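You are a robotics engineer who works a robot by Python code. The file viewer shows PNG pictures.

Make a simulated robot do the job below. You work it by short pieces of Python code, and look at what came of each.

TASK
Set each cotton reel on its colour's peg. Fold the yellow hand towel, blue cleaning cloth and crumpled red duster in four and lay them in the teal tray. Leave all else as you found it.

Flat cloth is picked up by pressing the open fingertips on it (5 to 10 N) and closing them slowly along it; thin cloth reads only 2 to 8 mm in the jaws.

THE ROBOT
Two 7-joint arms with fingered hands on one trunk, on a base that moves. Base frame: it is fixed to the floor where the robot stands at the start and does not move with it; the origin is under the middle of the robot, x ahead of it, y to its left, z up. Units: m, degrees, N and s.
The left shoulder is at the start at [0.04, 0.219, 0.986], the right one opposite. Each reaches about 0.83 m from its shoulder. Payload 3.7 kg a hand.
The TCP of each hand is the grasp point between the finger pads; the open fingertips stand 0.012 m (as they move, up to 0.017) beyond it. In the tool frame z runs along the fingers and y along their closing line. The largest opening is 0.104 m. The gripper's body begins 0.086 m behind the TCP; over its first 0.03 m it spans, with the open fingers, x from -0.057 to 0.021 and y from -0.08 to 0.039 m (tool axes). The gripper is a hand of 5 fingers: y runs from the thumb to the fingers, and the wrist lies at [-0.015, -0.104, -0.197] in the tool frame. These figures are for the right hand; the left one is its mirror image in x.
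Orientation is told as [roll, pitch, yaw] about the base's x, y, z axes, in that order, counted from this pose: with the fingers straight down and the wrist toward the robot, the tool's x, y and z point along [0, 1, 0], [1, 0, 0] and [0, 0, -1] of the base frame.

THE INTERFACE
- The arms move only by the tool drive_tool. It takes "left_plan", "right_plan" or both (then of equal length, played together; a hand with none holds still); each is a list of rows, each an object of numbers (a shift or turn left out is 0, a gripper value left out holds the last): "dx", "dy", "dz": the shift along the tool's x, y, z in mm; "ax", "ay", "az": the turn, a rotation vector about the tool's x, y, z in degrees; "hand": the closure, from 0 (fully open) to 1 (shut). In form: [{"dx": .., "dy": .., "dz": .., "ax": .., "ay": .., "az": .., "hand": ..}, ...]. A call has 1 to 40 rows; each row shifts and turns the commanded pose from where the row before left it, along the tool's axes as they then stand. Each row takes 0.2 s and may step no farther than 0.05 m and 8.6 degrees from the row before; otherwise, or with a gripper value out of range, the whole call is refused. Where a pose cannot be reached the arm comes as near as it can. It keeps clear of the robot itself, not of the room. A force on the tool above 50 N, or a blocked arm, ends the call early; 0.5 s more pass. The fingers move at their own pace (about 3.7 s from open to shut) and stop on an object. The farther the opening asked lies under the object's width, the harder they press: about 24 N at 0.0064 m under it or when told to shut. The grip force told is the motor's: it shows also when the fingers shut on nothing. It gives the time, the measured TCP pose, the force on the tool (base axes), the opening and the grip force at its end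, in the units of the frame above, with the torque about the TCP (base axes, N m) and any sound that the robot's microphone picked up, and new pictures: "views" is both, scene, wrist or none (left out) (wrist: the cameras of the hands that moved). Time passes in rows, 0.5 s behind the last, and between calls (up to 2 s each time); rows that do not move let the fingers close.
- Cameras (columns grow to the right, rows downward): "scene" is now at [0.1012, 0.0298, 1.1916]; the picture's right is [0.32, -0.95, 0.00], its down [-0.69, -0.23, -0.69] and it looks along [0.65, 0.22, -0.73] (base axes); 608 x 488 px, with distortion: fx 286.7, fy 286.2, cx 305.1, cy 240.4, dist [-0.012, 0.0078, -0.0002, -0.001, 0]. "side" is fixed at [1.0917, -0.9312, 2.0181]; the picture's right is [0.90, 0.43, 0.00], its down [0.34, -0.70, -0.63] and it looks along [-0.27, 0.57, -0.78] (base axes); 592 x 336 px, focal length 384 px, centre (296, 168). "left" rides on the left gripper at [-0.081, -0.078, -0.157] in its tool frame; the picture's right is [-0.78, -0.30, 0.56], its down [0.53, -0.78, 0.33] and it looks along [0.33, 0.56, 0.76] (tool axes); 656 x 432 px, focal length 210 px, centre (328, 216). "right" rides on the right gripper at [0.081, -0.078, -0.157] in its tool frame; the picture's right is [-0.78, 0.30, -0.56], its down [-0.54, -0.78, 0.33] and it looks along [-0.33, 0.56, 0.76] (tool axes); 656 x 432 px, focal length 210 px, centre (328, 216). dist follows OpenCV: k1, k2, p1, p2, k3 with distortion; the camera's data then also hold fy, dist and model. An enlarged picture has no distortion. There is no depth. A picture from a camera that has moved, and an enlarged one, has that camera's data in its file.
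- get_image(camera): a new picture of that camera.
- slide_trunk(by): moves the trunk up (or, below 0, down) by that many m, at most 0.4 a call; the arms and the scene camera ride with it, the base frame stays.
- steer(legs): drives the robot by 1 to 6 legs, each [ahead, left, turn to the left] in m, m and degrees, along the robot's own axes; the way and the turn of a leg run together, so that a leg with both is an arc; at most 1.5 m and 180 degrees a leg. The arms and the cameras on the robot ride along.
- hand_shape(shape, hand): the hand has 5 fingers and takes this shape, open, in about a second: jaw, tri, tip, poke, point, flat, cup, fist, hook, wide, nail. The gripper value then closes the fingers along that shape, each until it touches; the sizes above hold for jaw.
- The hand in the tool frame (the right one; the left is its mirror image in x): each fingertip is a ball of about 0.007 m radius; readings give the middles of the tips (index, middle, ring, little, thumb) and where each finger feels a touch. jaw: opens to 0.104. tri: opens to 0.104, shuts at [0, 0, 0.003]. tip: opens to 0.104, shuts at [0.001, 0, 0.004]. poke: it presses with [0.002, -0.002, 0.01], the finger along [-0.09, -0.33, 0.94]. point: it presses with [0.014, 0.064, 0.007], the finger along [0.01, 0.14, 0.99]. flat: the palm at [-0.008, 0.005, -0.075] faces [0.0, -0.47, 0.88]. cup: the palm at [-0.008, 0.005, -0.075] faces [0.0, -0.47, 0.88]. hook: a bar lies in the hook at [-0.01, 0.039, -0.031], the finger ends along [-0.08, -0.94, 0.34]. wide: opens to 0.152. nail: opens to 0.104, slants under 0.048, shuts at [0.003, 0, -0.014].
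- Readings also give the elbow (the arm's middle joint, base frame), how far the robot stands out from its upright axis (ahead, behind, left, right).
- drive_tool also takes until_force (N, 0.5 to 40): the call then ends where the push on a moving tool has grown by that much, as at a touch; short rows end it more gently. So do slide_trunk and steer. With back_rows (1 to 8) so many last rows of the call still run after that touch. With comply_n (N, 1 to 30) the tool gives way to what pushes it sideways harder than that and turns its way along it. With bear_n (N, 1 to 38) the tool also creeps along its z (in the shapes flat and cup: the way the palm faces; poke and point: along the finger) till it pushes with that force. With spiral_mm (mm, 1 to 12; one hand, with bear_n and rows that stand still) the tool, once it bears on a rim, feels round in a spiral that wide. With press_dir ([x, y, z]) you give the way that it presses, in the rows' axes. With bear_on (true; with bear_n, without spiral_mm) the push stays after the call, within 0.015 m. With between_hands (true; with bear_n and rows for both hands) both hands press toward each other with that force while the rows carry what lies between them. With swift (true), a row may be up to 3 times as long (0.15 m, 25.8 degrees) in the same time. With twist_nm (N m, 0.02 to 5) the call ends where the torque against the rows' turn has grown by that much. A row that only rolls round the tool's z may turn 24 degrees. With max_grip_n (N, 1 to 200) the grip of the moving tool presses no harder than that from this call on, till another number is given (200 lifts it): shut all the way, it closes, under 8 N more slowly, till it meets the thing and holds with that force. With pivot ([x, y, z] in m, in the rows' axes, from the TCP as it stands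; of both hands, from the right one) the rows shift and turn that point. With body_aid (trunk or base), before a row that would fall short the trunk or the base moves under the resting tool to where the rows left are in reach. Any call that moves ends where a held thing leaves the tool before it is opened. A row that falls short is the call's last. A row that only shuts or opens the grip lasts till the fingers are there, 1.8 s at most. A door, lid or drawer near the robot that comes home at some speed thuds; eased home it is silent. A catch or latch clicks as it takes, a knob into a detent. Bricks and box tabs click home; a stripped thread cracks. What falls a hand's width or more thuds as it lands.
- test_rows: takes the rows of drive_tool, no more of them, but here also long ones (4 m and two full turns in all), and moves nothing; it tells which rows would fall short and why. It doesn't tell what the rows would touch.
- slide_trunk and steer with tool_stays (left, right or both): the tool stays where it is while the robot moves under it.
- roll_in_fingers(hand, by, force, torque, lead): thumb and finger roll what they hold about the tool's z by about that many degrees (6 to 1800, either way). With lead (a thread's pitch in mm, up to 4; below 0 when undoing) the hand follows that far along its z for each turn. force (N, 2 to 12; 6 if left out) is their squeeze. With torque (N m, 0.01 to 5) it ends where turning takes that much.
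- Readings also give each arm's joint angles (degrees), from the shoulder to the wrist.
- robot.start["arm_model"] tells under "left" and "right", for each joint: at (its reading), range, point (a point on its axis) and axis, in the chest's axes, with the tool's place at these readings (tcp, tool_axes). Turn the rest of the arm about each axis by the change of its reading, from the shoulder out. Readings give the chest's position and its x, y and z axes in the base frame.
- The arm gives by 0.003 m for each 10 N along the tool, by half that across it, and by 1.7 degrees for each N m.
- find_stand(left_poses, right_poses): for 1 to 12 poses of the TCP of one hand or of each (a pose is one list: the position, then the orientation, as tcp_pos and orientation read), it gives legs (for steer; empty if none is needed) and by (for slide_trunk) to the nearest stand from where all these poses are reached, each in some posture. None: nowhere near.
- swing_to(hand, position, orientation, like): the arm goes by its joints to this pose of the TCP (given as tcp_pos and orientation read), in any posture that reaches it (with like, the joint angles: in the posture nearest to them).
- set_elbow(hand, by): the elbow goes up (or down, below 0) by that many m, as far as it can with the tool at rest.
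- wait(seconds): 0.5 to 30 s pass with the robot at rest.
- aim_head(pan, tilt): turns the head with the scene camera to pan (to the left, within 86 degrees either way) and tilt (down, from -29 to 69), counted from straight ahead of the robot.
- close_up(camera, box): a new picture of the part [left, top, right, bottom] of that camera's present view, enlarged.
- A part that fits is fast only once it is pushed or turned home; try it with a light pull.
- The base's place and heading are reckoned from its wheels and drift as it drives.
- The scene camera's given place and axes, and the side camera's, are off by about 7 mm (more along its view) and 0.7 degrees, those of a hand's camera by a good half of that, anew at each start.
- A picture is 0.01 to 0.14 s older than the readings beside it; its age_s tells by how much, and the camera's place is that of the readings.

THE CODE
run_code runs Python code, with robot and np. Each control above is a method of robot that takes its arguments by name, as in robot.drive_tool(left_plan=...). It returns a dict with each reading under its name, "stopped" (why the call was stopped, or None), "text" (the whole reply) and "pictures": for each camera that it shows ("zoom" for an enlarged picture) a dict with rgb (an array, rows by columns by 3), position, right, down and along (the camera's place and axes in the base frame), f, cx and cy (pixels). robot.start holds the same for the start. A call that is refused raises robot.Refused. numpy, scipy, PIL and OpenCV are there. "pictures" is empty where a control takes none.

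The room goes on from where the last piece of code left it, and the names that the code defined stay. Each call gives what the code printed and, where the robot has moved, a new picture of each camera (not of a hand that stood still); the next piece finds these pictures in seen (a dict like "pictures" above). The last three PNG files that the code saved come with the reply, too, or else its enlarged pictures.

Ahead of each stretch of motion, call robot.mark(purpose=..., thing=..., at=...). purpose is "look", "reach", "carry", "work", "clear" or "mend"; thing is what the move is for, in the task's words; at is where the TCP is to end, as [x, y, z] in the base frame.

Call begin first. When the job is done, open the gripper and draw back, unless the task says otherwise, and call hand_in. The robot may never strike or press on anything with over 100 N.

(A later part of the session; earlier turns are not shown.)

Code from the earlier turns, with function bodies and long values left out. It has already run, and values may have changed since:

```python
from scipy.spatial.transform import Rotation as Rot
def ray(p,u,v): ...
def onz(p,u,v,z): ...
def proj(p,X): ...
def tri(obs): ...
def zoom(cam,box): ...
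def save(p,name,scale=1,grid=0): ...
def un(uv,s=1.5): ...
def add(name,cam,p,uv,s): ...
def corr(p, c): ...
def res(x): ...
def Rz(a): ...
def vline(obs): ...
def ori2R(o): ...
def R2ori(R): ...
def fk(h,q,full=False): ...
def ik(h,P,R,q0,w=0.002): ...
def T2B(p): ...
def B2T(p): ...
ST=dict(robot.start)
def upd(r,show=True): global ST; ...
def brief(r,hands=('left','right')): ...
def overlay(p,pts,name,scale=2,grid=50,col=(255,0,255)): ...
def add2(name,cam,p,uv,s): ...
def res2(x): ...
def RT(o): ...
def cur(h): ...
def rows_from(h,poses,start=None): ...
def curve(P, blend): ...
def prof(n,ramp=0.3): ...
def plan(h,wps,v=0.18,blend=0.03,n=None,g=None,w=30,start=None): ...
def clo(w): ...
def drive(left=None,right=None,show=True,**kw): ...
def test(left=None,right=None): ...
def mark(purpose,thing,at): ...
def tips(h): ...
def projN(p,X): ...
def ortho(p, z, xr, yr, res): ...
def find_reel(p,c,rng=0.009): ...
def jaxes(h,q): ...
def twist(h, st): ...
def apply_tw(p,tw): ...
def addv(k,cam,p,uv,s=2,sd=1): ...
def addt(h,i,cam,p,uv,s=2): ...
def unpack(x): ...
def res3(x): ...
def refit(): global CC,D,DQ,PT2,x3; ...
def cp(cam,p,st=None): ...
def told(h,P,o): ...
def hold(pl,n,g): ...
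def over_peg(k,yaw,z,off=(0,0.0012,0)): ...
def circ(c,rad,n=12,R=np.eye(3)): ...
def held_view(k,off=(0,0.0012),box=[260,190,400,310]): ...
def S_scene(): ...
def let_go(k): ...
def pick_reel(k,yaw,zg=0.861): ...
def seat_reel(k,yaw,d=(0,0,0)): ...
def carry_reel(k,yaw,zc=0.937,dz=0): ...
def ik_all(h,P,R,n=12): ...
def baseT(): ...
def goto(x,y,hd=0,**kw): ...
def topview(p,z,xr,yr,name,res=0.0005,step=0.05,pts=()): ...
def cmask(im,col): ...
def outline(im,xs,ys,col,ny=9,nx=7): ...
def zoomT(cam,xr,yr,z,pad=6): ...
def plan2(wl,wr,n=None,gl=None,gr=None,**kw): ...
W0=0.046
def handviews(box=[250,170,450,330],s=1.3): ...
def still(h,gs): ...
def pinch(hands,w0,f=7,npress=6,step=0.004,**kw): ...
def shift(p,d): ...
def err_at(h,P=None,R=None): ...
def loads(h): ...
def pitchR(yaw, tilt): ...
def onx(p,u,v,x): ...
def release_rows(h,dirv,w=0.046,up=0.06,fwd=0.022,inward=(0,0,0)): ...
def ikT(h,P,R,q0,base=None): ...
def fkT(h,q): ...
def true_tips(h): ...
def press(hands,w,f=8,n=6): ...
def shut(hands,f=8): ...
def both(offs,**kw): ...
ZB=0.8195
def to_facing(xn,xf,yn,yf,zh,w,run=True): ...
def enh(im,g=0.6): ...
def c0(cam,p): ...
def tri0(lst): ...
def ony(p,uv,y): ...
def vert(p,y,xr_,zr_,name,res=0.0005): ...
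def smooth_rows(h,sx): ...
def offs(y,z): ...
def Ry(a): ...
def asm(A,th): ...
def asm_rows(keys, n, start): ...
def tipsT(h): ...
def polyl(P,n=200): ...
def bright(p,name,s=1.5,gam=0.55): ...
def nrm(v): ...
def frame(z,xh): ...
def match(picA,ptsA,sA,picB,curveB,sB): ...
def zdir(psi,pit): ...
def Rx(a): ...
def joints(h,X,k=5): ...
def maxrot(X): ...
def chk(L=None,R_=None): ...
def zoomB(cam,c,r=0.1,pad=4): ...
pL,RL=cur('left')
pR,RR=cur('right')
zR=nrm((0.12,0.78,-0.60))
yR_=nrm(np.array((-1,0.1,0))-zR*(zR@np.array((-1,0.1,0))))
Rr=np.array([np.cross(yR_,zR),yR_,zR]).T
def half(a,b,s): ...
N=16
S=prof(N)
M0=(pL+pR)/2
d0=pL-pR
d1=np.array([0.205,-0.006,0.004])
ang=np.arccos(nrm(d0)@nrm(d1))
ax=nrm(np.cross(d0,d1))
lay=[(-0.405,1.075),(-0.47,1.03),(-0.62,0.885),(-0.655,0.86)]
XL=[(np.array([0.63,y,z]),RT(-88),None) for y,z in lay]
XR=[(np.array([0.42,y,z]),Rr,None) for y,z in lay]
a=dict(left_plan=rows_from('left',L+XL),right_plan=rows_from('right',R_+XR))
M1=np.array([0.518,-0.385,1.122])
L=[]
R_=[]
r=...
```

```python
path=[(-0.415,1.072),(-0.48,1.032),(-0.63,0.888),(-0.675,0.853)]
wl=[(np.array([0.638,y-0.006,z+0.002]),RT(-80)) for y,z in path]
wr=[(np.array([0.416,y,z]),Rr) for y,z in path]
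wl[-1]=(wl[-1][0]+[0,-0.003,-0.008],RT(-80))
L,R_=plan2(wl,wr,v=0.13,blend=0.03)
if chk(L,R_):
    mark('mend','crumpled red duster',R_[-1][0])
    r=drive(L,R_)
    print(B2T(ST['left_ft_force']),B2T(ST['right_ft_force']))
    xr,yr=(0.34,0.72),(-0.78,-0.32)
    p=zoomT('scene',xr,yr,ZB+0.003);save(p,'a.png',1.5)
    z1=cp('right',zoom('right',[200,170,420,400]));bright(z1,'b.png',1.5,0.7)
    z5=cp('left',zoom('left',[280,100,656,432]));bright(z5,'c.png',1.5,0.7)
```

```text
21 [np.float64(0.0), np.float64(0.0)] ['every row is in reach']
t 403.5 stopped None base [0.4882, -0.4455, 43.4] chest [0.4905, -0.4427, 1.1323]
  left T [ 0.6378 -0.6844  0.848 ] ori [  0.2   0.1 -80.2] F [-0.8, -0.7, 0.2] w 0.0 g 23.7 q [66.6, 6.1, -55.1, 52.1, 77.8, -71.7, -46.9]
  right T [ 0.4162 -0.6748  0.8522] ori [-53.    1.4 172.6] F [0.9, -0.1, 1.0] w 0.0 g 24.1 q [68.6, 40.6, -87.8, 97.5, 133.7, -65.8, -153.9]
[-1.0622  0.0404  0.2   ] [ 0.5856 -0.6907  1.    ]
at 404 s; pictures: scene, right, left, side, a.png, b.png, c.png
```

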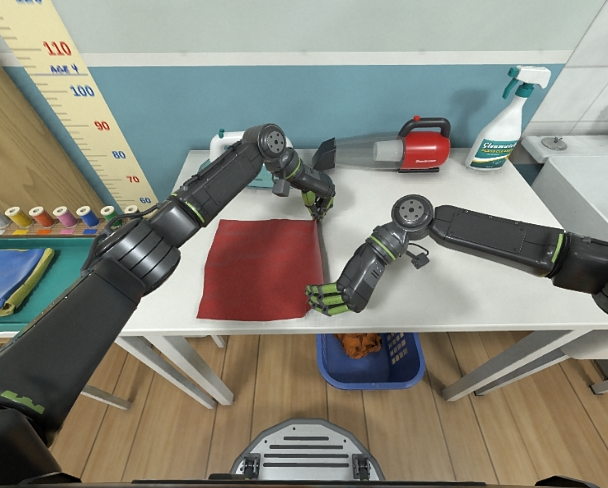

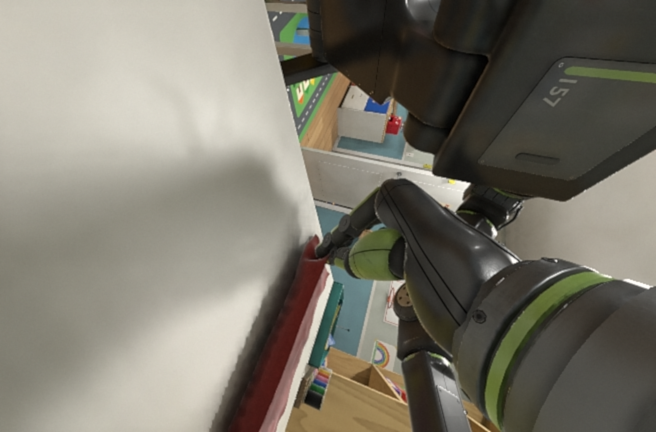

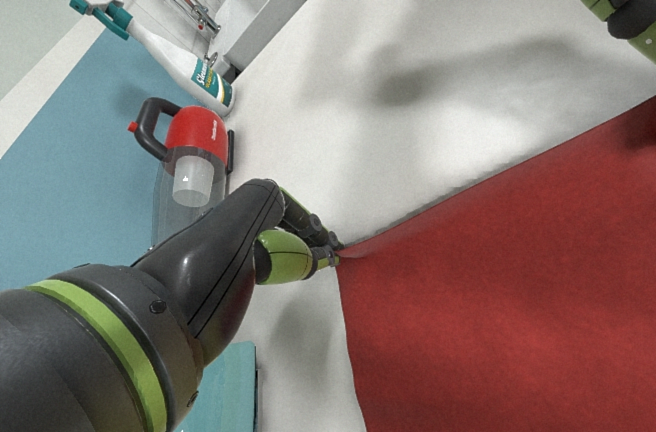

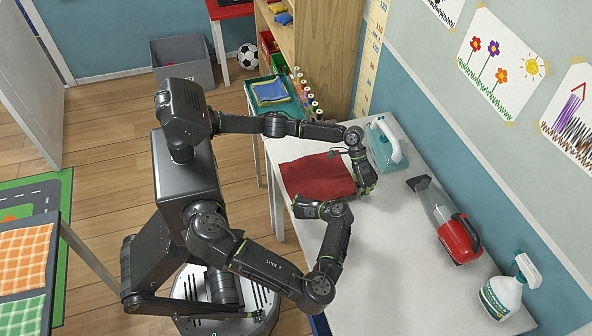

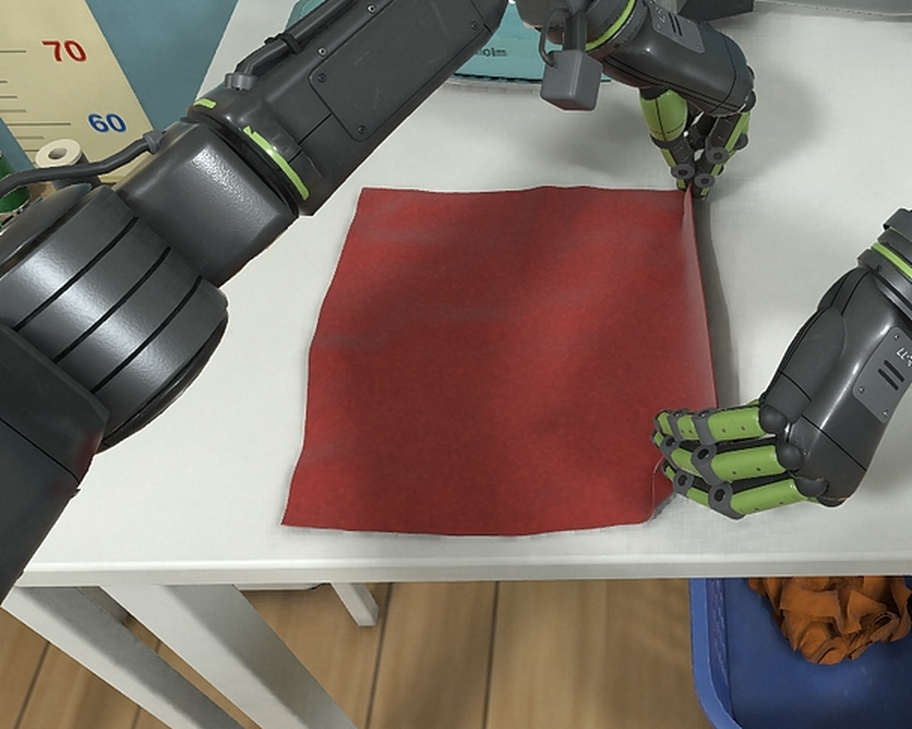

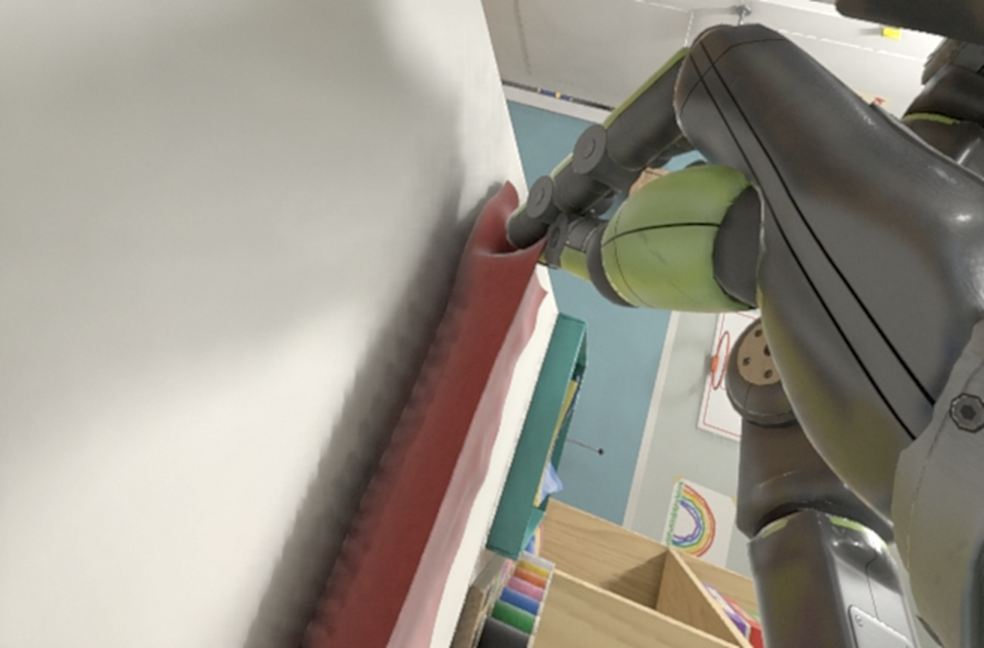

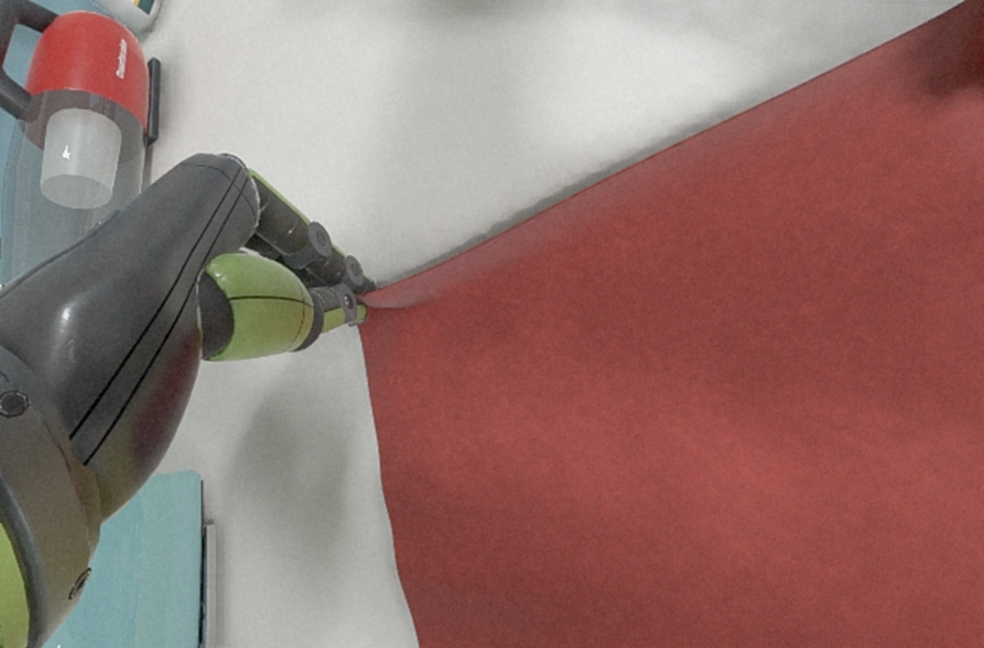

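```python
pL,RL=cur('left');pR,RR=cur('right')
L=release_rows('left',[0,-1,0],w=0.046,up=0.06,fwd=0.028)
g=clo(0.030)
offs=[(-0.001,-0.002,-0.002),(-0.004,-0.005,-0.004),(-0.009,-0.009,-0.005),(-0.016,-0.014,-0.006),(-0.024,-0.020,-0.006),(-0.032,-0.027,-0.006),(-0.039,-0.034,-0.005),(-0.044,-0.042,0.0),(-0.045,-0.05,0.012),(-0.043,-0.056,0.03),(-0.04,-0.06,0.045),(-0.038,-0.062,0.052)]
R_=[(pR+o,RR,g) for o in offs]
if chk(L,R_):
    mark('clear','crumpled red duster',R_[-1][0])
    r=drive(L,R_)
    p=zoomT('scene',xr,yr,ZB+0.002);im,xs,ys=topview(p,ZB+0.002,xr,yr,'a.png');m=outline(im,xs,ys,'red')
    p2=zoomT('side',xr,yr,ZB+0.002);topview(p2,ZB+0.002,xr,yr,'b.png')
```

```text
12 [np.float64(0.0), np.float64(0.0)] ['every row is in reach']
t 406.4 stopped None base [0.4882, -0.4455, 43.4] chest [0.4907, -0.4431, 1.1333]
  left T [ 0.6389 -0.7129  0.9075] ori [  0.3   0.2 -80.3] F [-0.2, -0.2, -0.1] w 0.0469 g 0.1 q [72.5, 2.2, -53.9, 50.6, 77.4, -75.7, -42.5]
  right T [ 0.378  -0.7373  0.9049] ori [-52.9   1.4 172.6] F [-0.1, -0.6, 1.3] w 0.0323 g 0.1 q [72.2, 55.2, -85.7, 110.9, 137.1, -69.2, -151.7]
red area 0.0691 x 0.378..0.648 y -0.711..-0.435
 at y: near,far,mid ['-0.455: 0.387 0.648 0.517', '-0.484: 0.384 0.645 0.514', '-0.514: 0.382 0.642 0.512', '-0.543: 0.379 0.643 0.511', '-0.573: 0.378 0.646 0.512', '-0.602: 0.380 0.646 0.513', '-0.632: 0.383 0.644 0.513', '-0.661: 0.386 0.643 0.514', '-0.691: 0.387 0.643 0.515']
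 at x: left,right,mid ['0.628: -0.443 -0.709 -0.576', '0.590: -0.440 -0.702 -0.571', '0.552: -0.437 -0.700 -0.568', '0.513: -0.435 -0.702 -0.568', '0.475: -0.440 -0.702 -0.571', '0.437: -0.445 -0.706 -0.575', '0.399: -0.444 -0.709 -0.576']
at 406 s; pictures: scene, right, left, side, a.png, b.png
```

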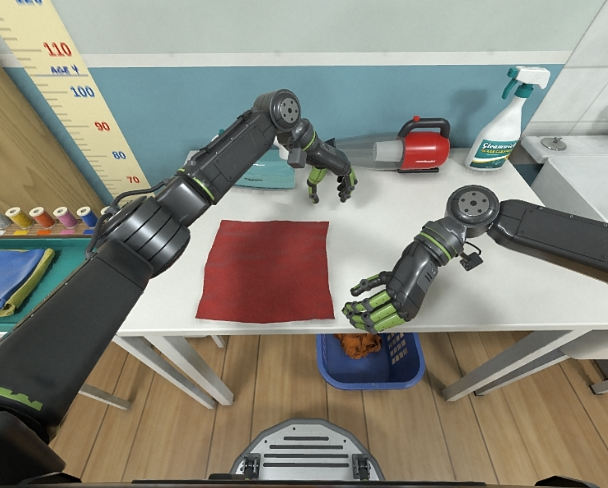

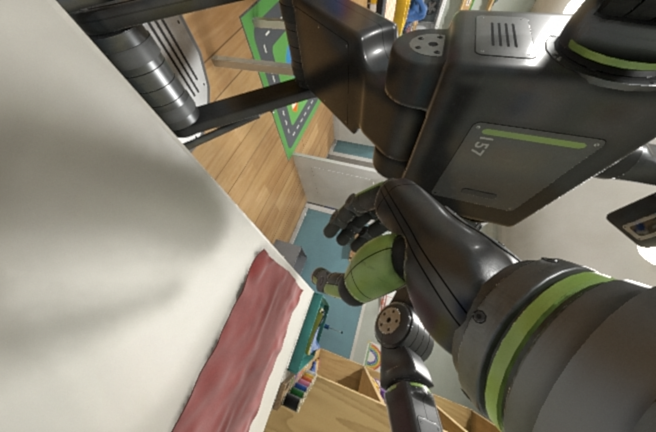

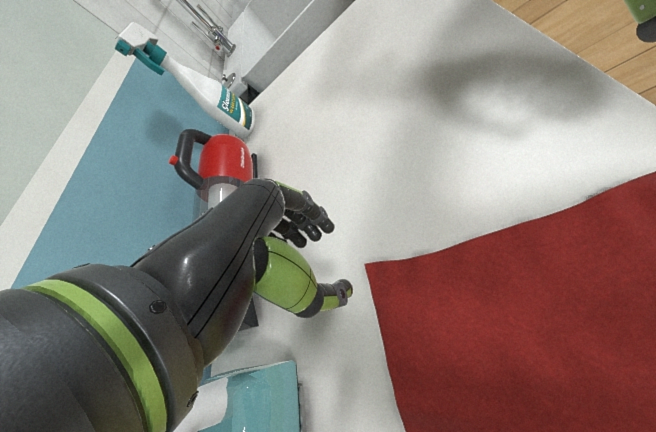

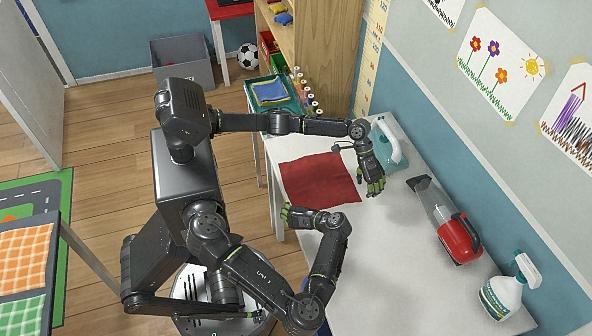

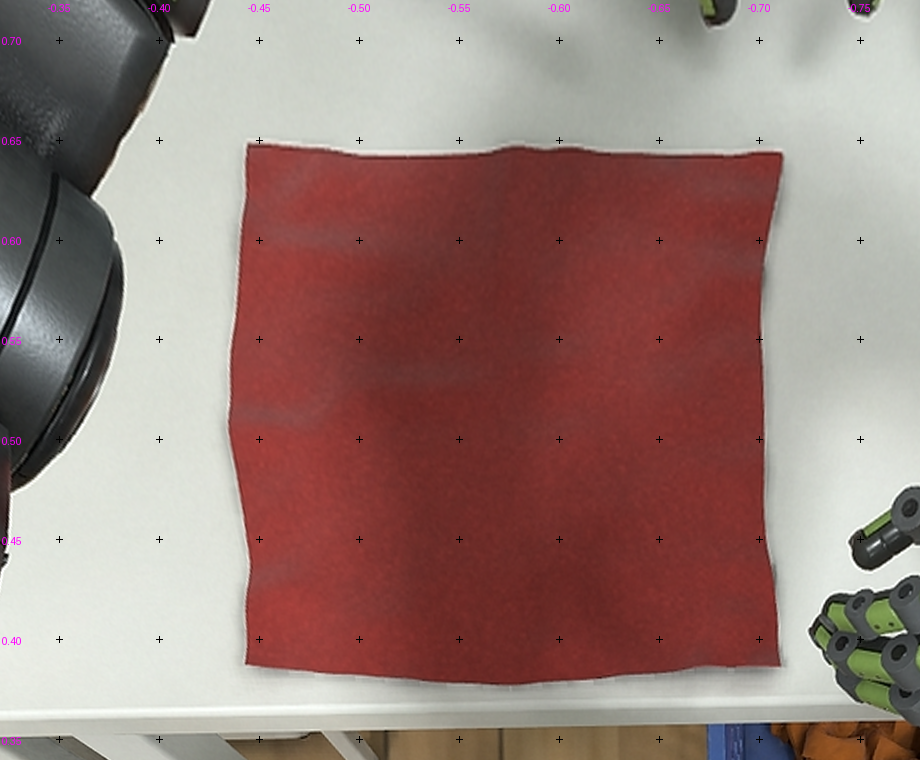

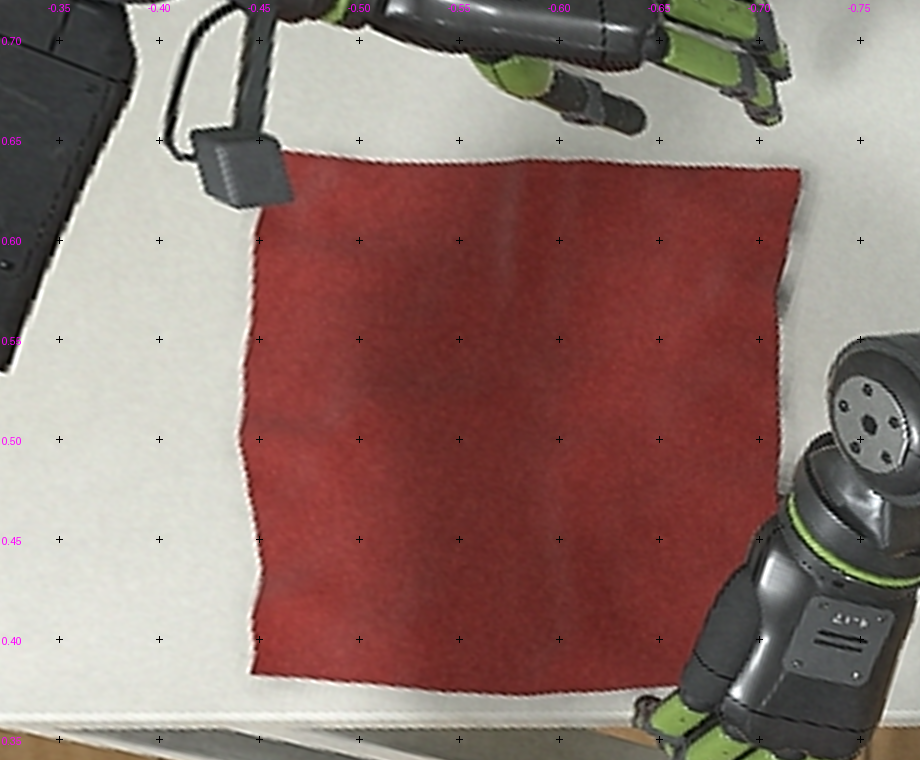

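```python
pL,RL=cur('left');pR,RR=cur('right')
GL=told('left',[0.5135,-0.453,0.838],-4);GR=told('right',[0.511,-0.684,0.838],4)
wl=[([0.60,-0.55,0.915],-58),(GL+[0.004,0.004,0.055],-8),(GL,-4)]
wr=[([0.42,-0.745,0.93],Rx(18)@RT(115)),([0.48,-0.715,0.92],50),(GR+[-0.002,-0.003,0.05],6),(GR,4)]
n=29
R_=plan('right',wr,n=n,g=clo(W0),w=40,v=0.16,blend=0.025)
L=plan('left',wl,n=20,g=clo(W0),w=36,v=0.16,blend=0.04);L+=[L[-1]]*(n-20)
ok=chk(L,R_);joints('right',R_,7)
if ok and maxrot(R_)<8.5:
    mark('reach','crumpled red duster',GR)
    r=drive(L,R_)
    for h,n_ in (('left','a.png'),('right','b.png')):
        q=cp(h,robot.get_image(camera=h)['pictures'][h]);topview(q,ZB+0.002,xr,yr,n_,pts=true_tips('left')+true_tips('right'))
        print(h,np.round(true_tips(h),4))
```

```text
29 [np.float64(6.5), np.float64(8.6)] ['every row is in reach']
   right [ 0.379 -0.737  0.905] [  46.   49.  -52.  111.  123.  -83. -138.] 32 elbow [ 0.261 -1.107  0.988] wr [ 0.458 -0.906  1.027]
   right [ 0.403 -0.742  0.92 ] [ 49.  48. -50. 111. 119. -78. -96.] 33 elbow [ 0.271 -1.104  0.995] wr [ 0.457 -0.906  1.061]
   right [ 0.448 -0.731  0.925] [ 61.  49. -60. 117.  93. -61. -26.] 27 elbow [ 0.29  -1.108  1.034] wr [ 0.429 -0.865  1.102]
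   right [ 0.497 -0.697  0.903] [ 82.  35. -87. 120.  50. -74.  64.] 24 elbow [ 0.362 -1.044  1.093] wr [ 0.402 -0.741  1.1  ]
   right [ 0.511 -0.679  0.839] [ 78.  24. -95. 112.  38. -83.  89.] 32 elbow [ 0.382 -0.992  1.067] wr [ 0.408 -0.687  1.036]
at 406 s; pictures: scene, side
```

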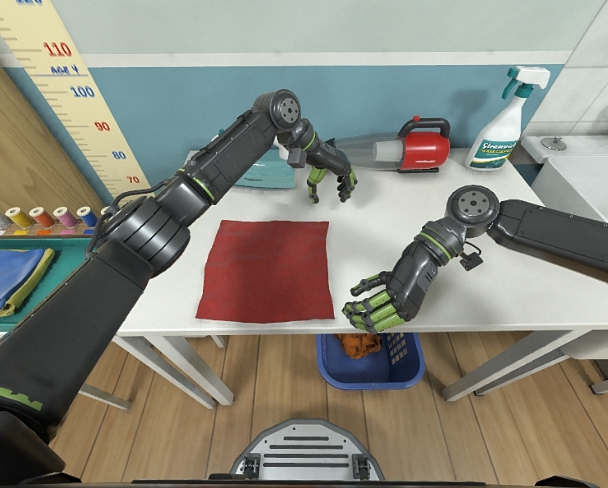

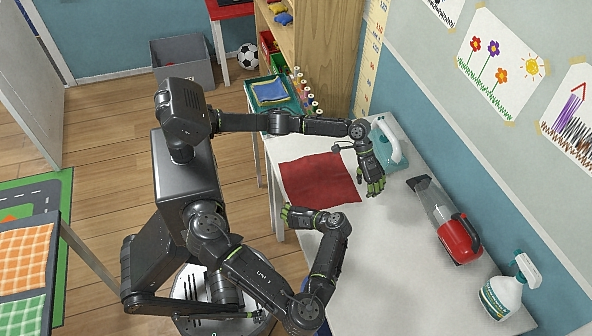

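```python
for h in ['left','right']:
    print(h, cur(h))
print(wl); print(wr); print(GL,GR)
```

```text
left (array([ 0.6389, -0.7129,  0.9075]), array([[ 0.9856,  0.1691,  0.0046],
       [ 0.169 , -0.9856,  0.0043],
       [ 0.0052, -0.0035, -1.    ]]))
right (array([ 0.378 , -0.7373,  0.9049]), array([[-0.058 , -0.9915,  0.1169],
       [-0.6007,  0.1282,  0.7891],
       [-0.7973, -0.0244, -0.603 ]]))
[([0.6, -0.55, 0.915], -58), (array([ 0.5171, -0.4519,  0.8976]), -8), (array([ 0.5131, -0.4559,  0.8426]), -4)]
[([0.42, -0.745, 0.93], array([[-0.9063, -0.4226,  0.    ],
       [-0.4019,  0.8619,  0.309 ],
       [-0.1306,  0.2801, -0.9511]])), ([0.48, -0.715, 0.92], 50), (array([ 0.5095, -0.6824,  0.8893]), 6), (array([ 0.5115, -0.6794,  0.8393]), 4)]
[ 0.5131 -0.4559  0.8426] [ 0.5115 -0.6794  0.8393]
at 406 s; pictures: none, as the robot has not moved
```

```python
n=32
R_=plan('right',wr,n=n,g=clo(W0),w=40,v=0.16,blend=0.025)
L=plan('left',wl,n=20,g=clo(W0),w=36,v=0.16,blend=0.04);L=L+[L[-1]]*(n-len(L))
ok=chk(L,R_)
print(min(np.linalg.norm(a[0]-b[0]) for a,b in zip(L,R_)))
if ok and maxrot(R_)<8.55 and maxrot(L)<8.55:
    mark('reach','crumpled red duster',GR)
    r=drive(L,R_)
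    handviews()
```

```text
32 [np.float64(6.5), np.float64(7.8)] ['every row is in reach']
0.22351648694242884
t 414.0 stopped None base [0.4882, -0.4455, 43.4] chest [0.4887, -0.442, 1.1335]
  left T [ 0.5119 -0.4559  0.8412] ori [ 0.   0.2 -3.8] F [-0.2, 0.0, -0.1] w 0.0469 g 0.0 q [40.4, 50.6, -49.5, 122.1, 34.8, -80.9, 52.5]
  right T [ 0.5113 -0.6792  0.8389] ori [-0.1 -0.1  3.8] F [-0.1, 0.0, 0.1] w 0.0462 g 0.0 q [97.8, 19.3, -117.7, 112.1, 46.9, -68.4, 104.7]
at 414 s; pictures: scene, right, left, side, a.png, b.png
```

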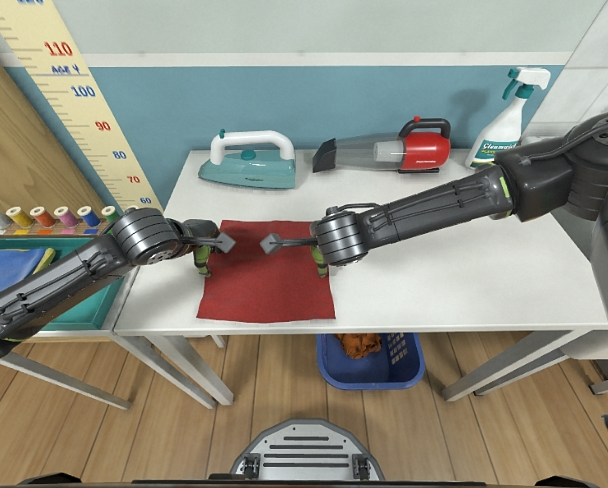

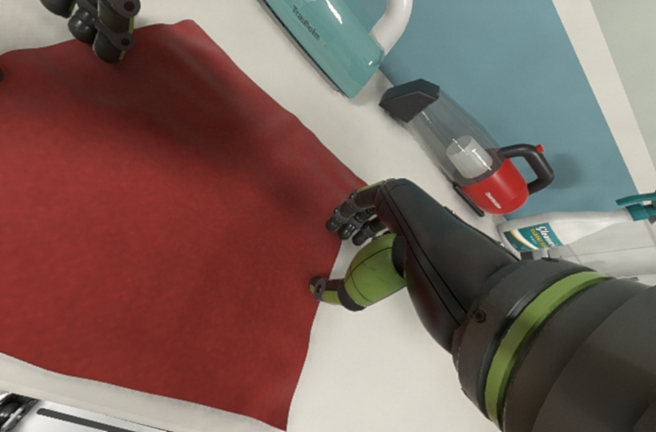

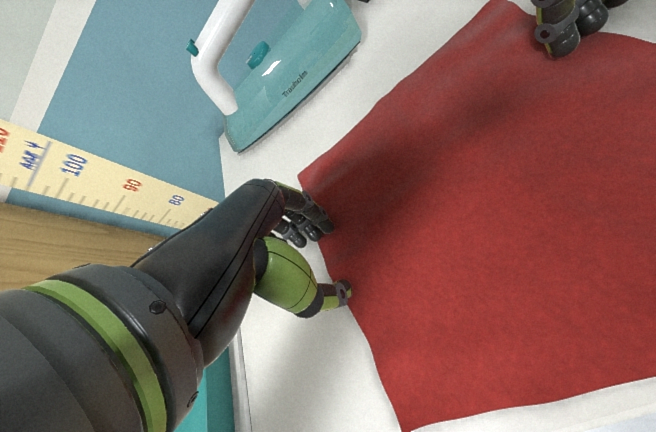

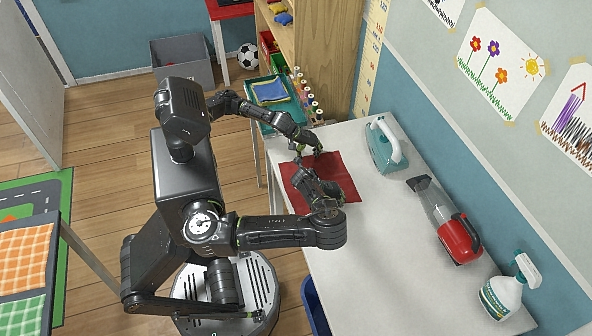

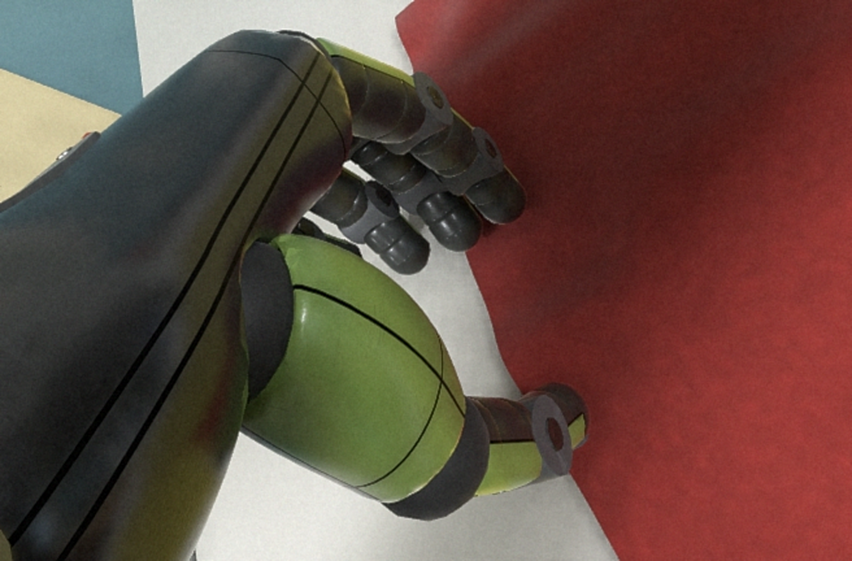

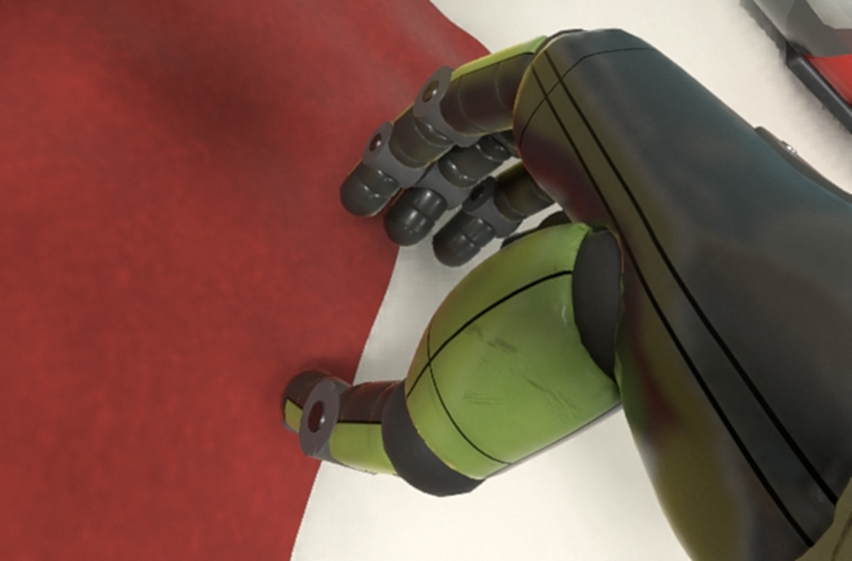

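```python
for h,nm in (('left','a.png'),('right','b.png')):
    tp=tipsT(h);print(h,np.round(tp,4))
    im,xs,ys=topview(seen[h],ZB+0.001,xr,yr,nm,pts=[tp[0],tp[1],tp[4]])
    try: print(outline(im,xs,ys,'red'))
    except Exception as e: print(e)
im,xs,ys=topview(seen['scene'],ZB+0.001,xr,yr,'c.png')
print(outline(im,xs,ys,'red'))
```

```text
left [[ 0.5423 -0.4604  0.8334]
 [ 0.5442 -0.4436  0.8327]
 [ 0.546  -0.4264  0.837 ]
 [ 0.5468 -0.4127  0.8482]
 [ 0.4819 -0.4503  0.8341]]
red area 0.0613 x 0.379..0.653 y -0.721..-0.437
 at y: near,far,mid ['-0.457: 0.387 0.652 0.519', '-0.487: 0.385 0.650 0.517', '-0.518: 0.382 0.647 0.514', '-0.548: 0.380 0.648 0.514', '-0.579: 0.384 0.653 0.518', '-0.609: 0.414 0.653 0.533', '-0.639: 0.443 0.650 0.546', '-0.670: 0.473 0.649 0.561', '-0.700: 0.503 0.650 0.576']
 at x: left,right,mid ['0.633: -0.447 -0.720 -0.583', '0.594: -0.456 -0.710 -0.583', '0.555: -0.463 -0.687 -0.575', '0.516: -0.438 -0.711 -0.574', '0.478: -0.450 -0.675 -0.562', '0.439: -0.448 -0.635 -0.541', '0.400: -0.446 -0.595 -0.520']
[[False False False ... False False False]
 [False False False ... False False False]
 [False False False ... False False False]
 ...
 [False False False ... False False False]
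 [False False False ... False False False]
 [False False False ... False False False]]
right [[ 0.5408 -0.6766  0.8345]
 [ 0.542  -0.693   0.8353]
 [ 0.5445 -0.7098  0.8378]
 [ 0.5466 -0.7251  0.8497]
 [ 0.4799 -0.6868  0.835 ]]
red area 0.0594 x 0.386..0.653 y -0.713..-0.434
 at y: near,far,mid ['-0.454: 0.486 0.653 0.569', '-0.483: 0.457 0.650 0.553', '-0.513: 0.428 0.646 0.537', '-0.543: 0.398 0.646 0.522', '-0.573: 0.386 0.649 0.517', '-0.603: 0.388 0.649 0.518', '-0.633: 0.390 0.645 0.517', '-0.663: 0.392 0.644 0.518', '-0.692: 0.393 0.645 0.519']
 at x: left,right,mid ['0.633: -0.443 -0.697 -0.570', '0.596: -0.439 -0.683 -0.561', '0.558: -0.459 -0.674 -0.566', '0.520: -0.435 -0.699 -0.567', '0.482: -0.458 -0.685 -0.572', '0.444: -0.497 -0.704 -0.600', '0.406: -0.535 -0.706 -0.621']
[[False False False ... False False False]
 [False False False ... False False False]
 [False False False ... False False False]
 ...
 [False False False ... False False False]
 [False False False ... False False False]
 [False False False ... False False False]]
red area 0.0568 x 0.383..0.653 y -0.714..-0.440
 at y: near,far,mid ['-0.460: 0.392 0.653 0.522', '-0.489: 0.389 0.650 0.519', '-0.518: 0.387 0.647 0.517', '-0.547: 0.384 0.647 0.515', '-0.577: 0.383 0.650 0.516', '-0.606: 0.384 0.650 0.517', '-0.635: 0.387 0.647 0.517', '-0.664: 0.390 0.646 0.518', '-0.693: 0.391 0.484 0.437']
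 at x: left,right,mid ['0.633: -0.449 -0.667 -0.558', '0.595: -0.482 -0.668 -0.575', '0.556: -0.485 -0.668 -0.576', '0.518: -0.440 -0.683 -0.561', '0.480: -0.445 -0.706 -0.575', '0.441: -0.451 -0.710 -0.580', '0.403: -0.449 -0.713 -0.581']
[[False False False ... False False False]
 [False False False ... False False False]
 [False False False ... False False False]
 ...
 [False False False ... False False False]
 [False False False ... False False False]
 [False False False ... False False False]]
at 414 s; pictures: a.png, b.png, c.png
```

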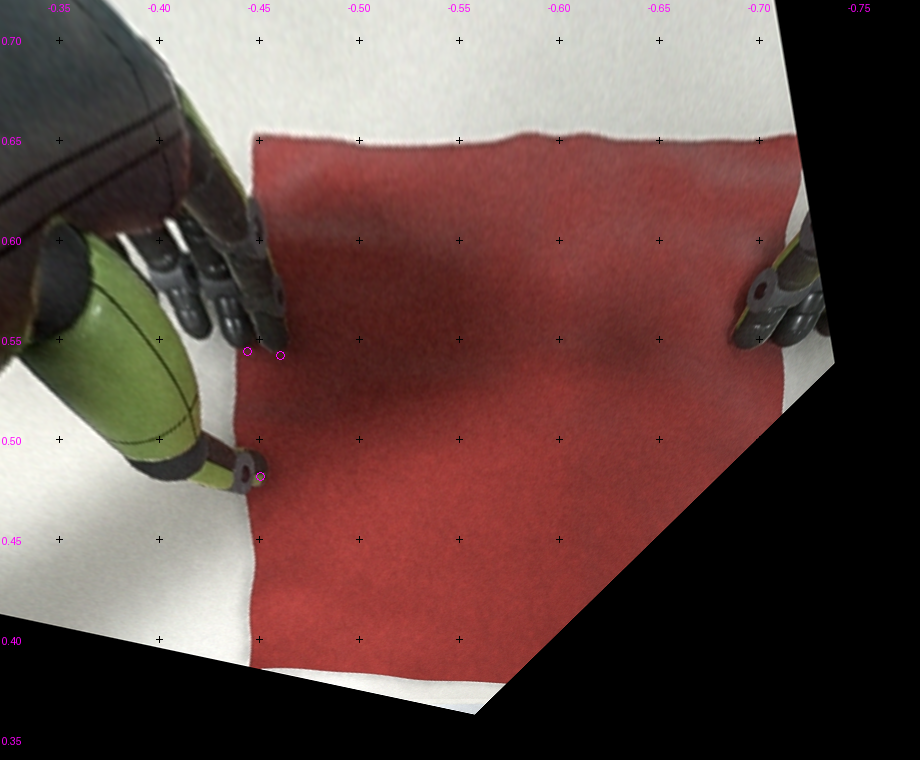

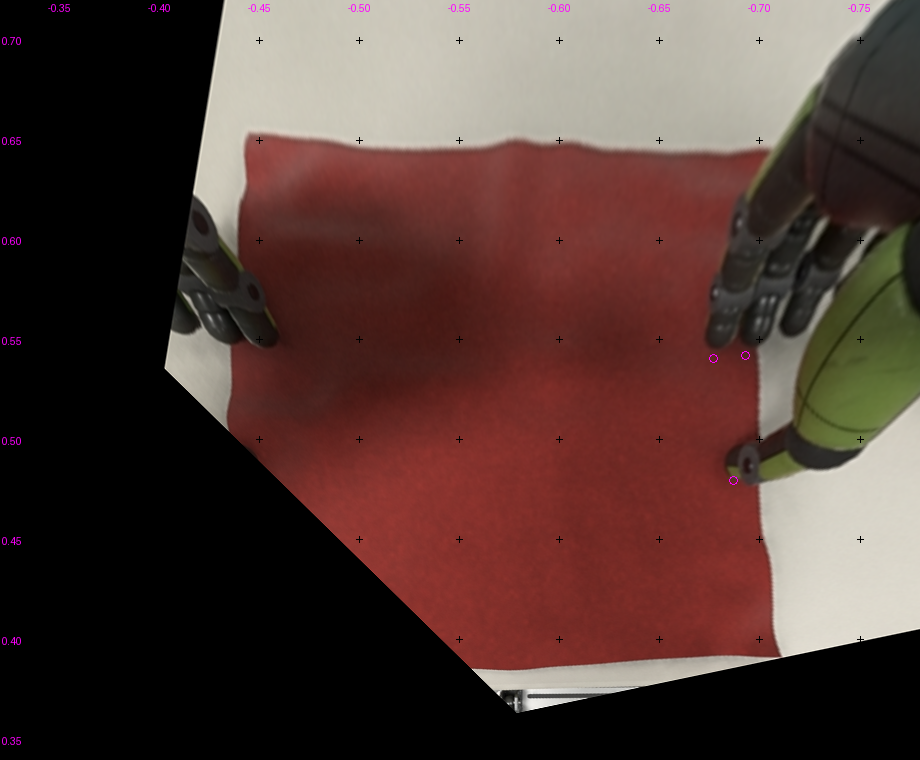

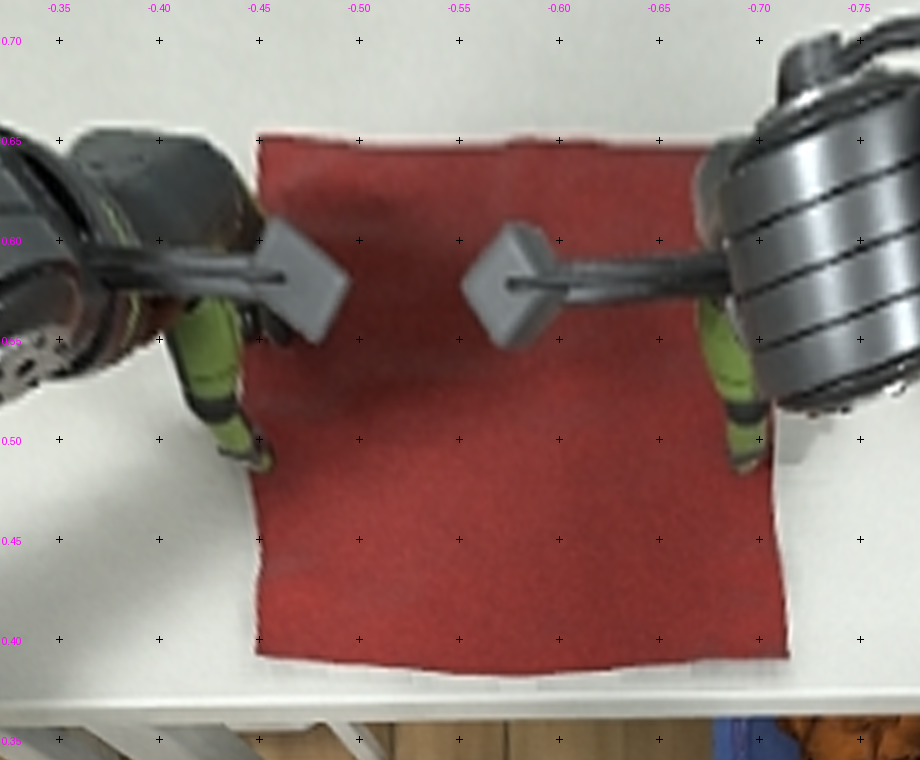

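```python
mark('work','crumpled red duster',GR)
pL,RL=cur('left');pR,RR=cur('right')
g=clo(W0)
L=[(pL+[0.001,-0.001,0],RL,g)]+[(pL+[0.002,-0.002,0],RL,g)]*5
R_=[(pR+[0.0012,0,0],RR,g)]+[(pR+[0.0025,0,0],RR,g)]*5
r=drive(L,R_,bear_n=7.5,bear_on=True)
for h in ('left','right'): loads(h)
handviews()
```

```text
t 415.7 stopped None base [0.4882, -0.4455, 43.4] chest [0.4875, -0.4434, 1.1338]
  left T [ 0.5145 -0.4596  0.8359] ori [-0.1 -0.1 -3.9] F [-0.6, -0.2, 10.0] w 0.0449 g 0.0 q [40.0, 49.7, -50.0, 120.9, 33.7, -80.0, 52.4]
  right T [ 0.5136 -0.6794  0.8324] ori [ 0.  -0.1  3.8] F [-0.1, -0.4, 7.9] w 0.0449 g 0.0 q [96.7, 19.2, -117.9, 110.9, 46.0, -67.7, 104.4]
left F(T) [-0.561   0.8187  6.87  ] F now [-0.5735  0.2666 10.    ] M tool [ 0.1345 -0.0059  0.0398] tips [[-0.0059, 0.0299, 0.0034], [0.0125, 0.0302, 0.0038], [0.0282, 0.0314, -0.0002], [0.042, 0.0313, -0.0114], [0.0008, -0.0308, 0.0024]]
right F(T) [-0.1765 -0.0121  7.33  ] F now [-0.3474 -0.2221  7.9   ] M tool [ 0.0644 -0.0188  0.01  ] tips [[0.0055, 0.0299, 0.0034], [-0.0109, 0.0301, 0.0039], [-0.0279, 0.0314, 0.0001], [-0.0433, 0.0325, -0.0117], [-0.0006, -0.0315, 0.0028]]
at 416 s; pictures: scene, right, left, side, a.png, b.png
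```

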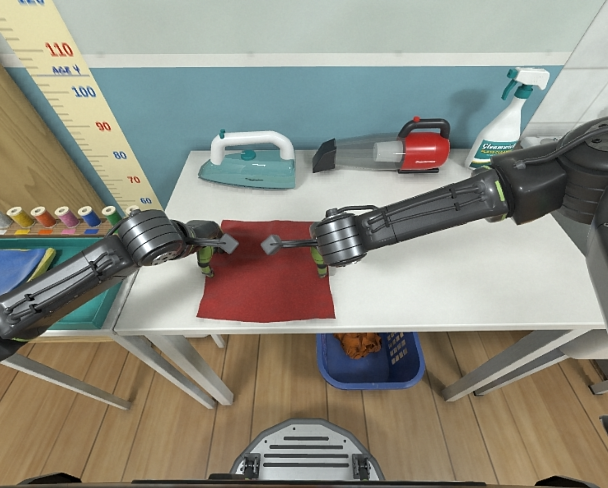

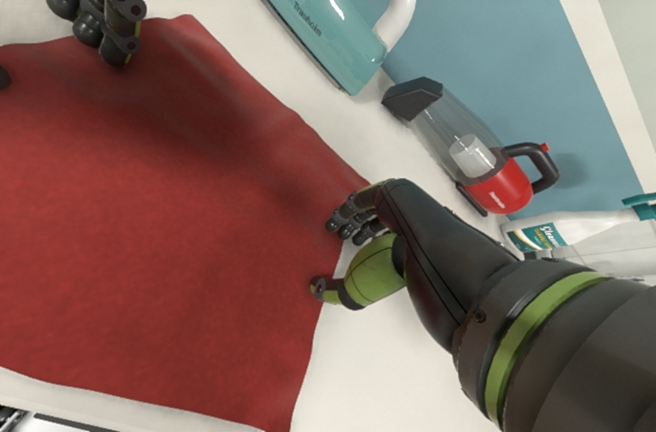

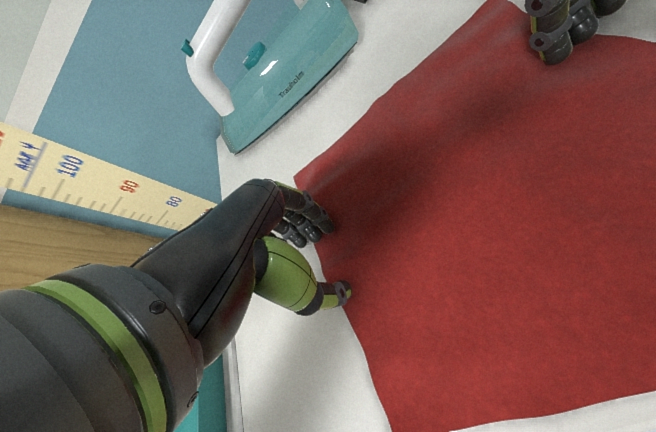

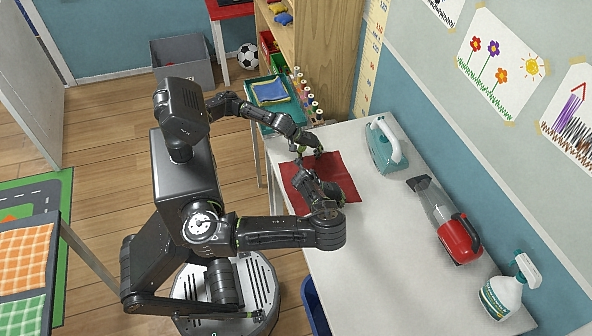

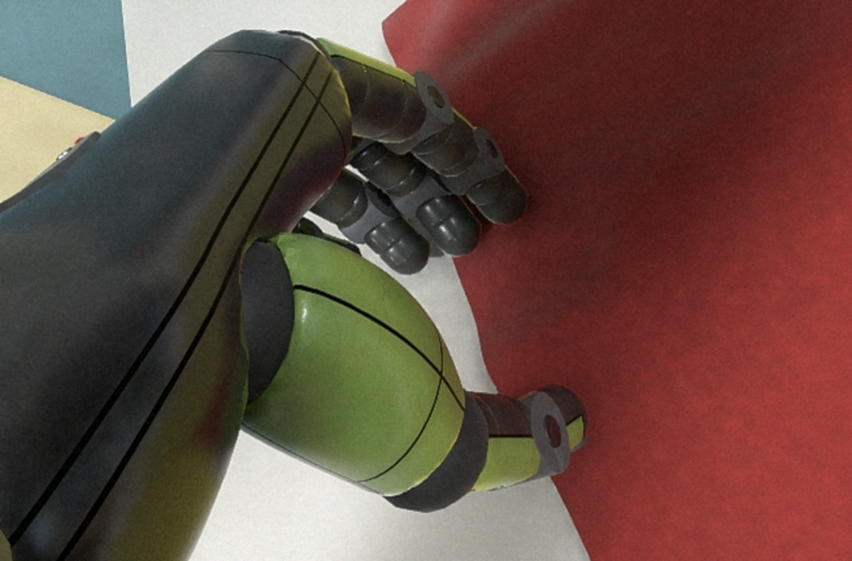

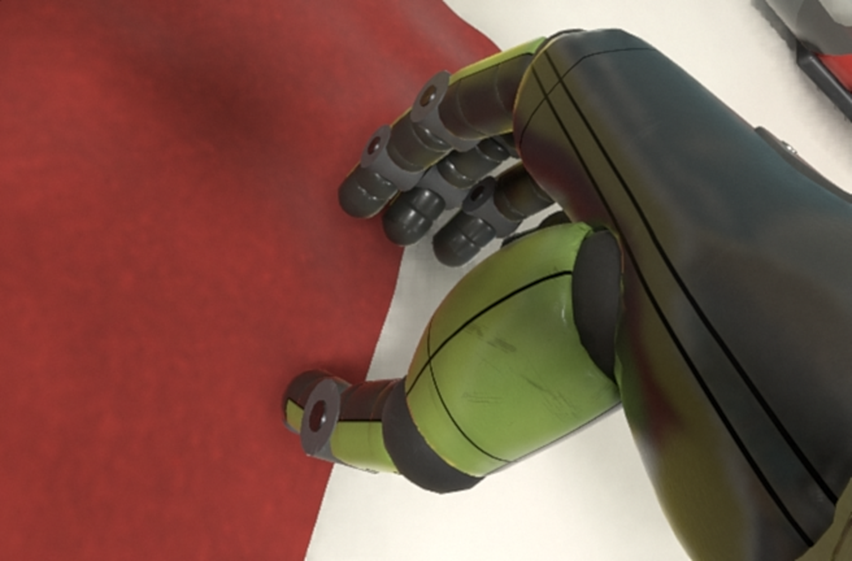

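```python
r=shut(['left','right'],7.5)
handviews()
```

```text
t 419.1 stopped None base [0.4882, -0.4455, 43.4] chest [0.4873, -0.4432, 1.1338]
  left T [ 0.5135 -0.4593  0.8365] ori [-0.4 -0.1 -3.9] F [-0.8, -0.7, 7.6] w 0.0 g 24.3 q [39.8, 50.0, -49.8, 121.1, 33.9, -79.7, 52.4]
  right T [ 0.5138 -0.6785  0.8313] ori [-0.  -0.2  3.9] F [-0.2, 0.2, 8.5] w 0.0 g 24.0 q [96.4, 19.1, -117.9, 110.8, 45.7, -67.7, 104.5]
left F(T) [-1.2254  0.5522  7.13  ] F now [-1.0622  0.0404  7.6   ] M tool [ 0.0229 -0.0591  0.0197] tips [[-0.0059, 0.0021, 0.0043], [0.0103, 0.0037, 0.0043], [0.0277, 0.0005, -0.0002], [0.0413, 0.0013, -0.0117], [0.0001, -0.0106, 0.0039]]
right F(T) [-0.9504 -0.1615  7.29  ] F now [-0.0081  0.2827  8.5   ] M tool [ 0.0752  0.0667 -0.0098] tips [[0.0064, -0.002, 0.0023], [-0.0077, -0.0009, 0.0036], [-0.0273, 0.0, -0.0001], [-0.0436, 0.0019, -0.011], [0.0011, -0.0138, 0.0017]]
at 420 s; pictures: scene, right, left, side, a.png, b.png
```

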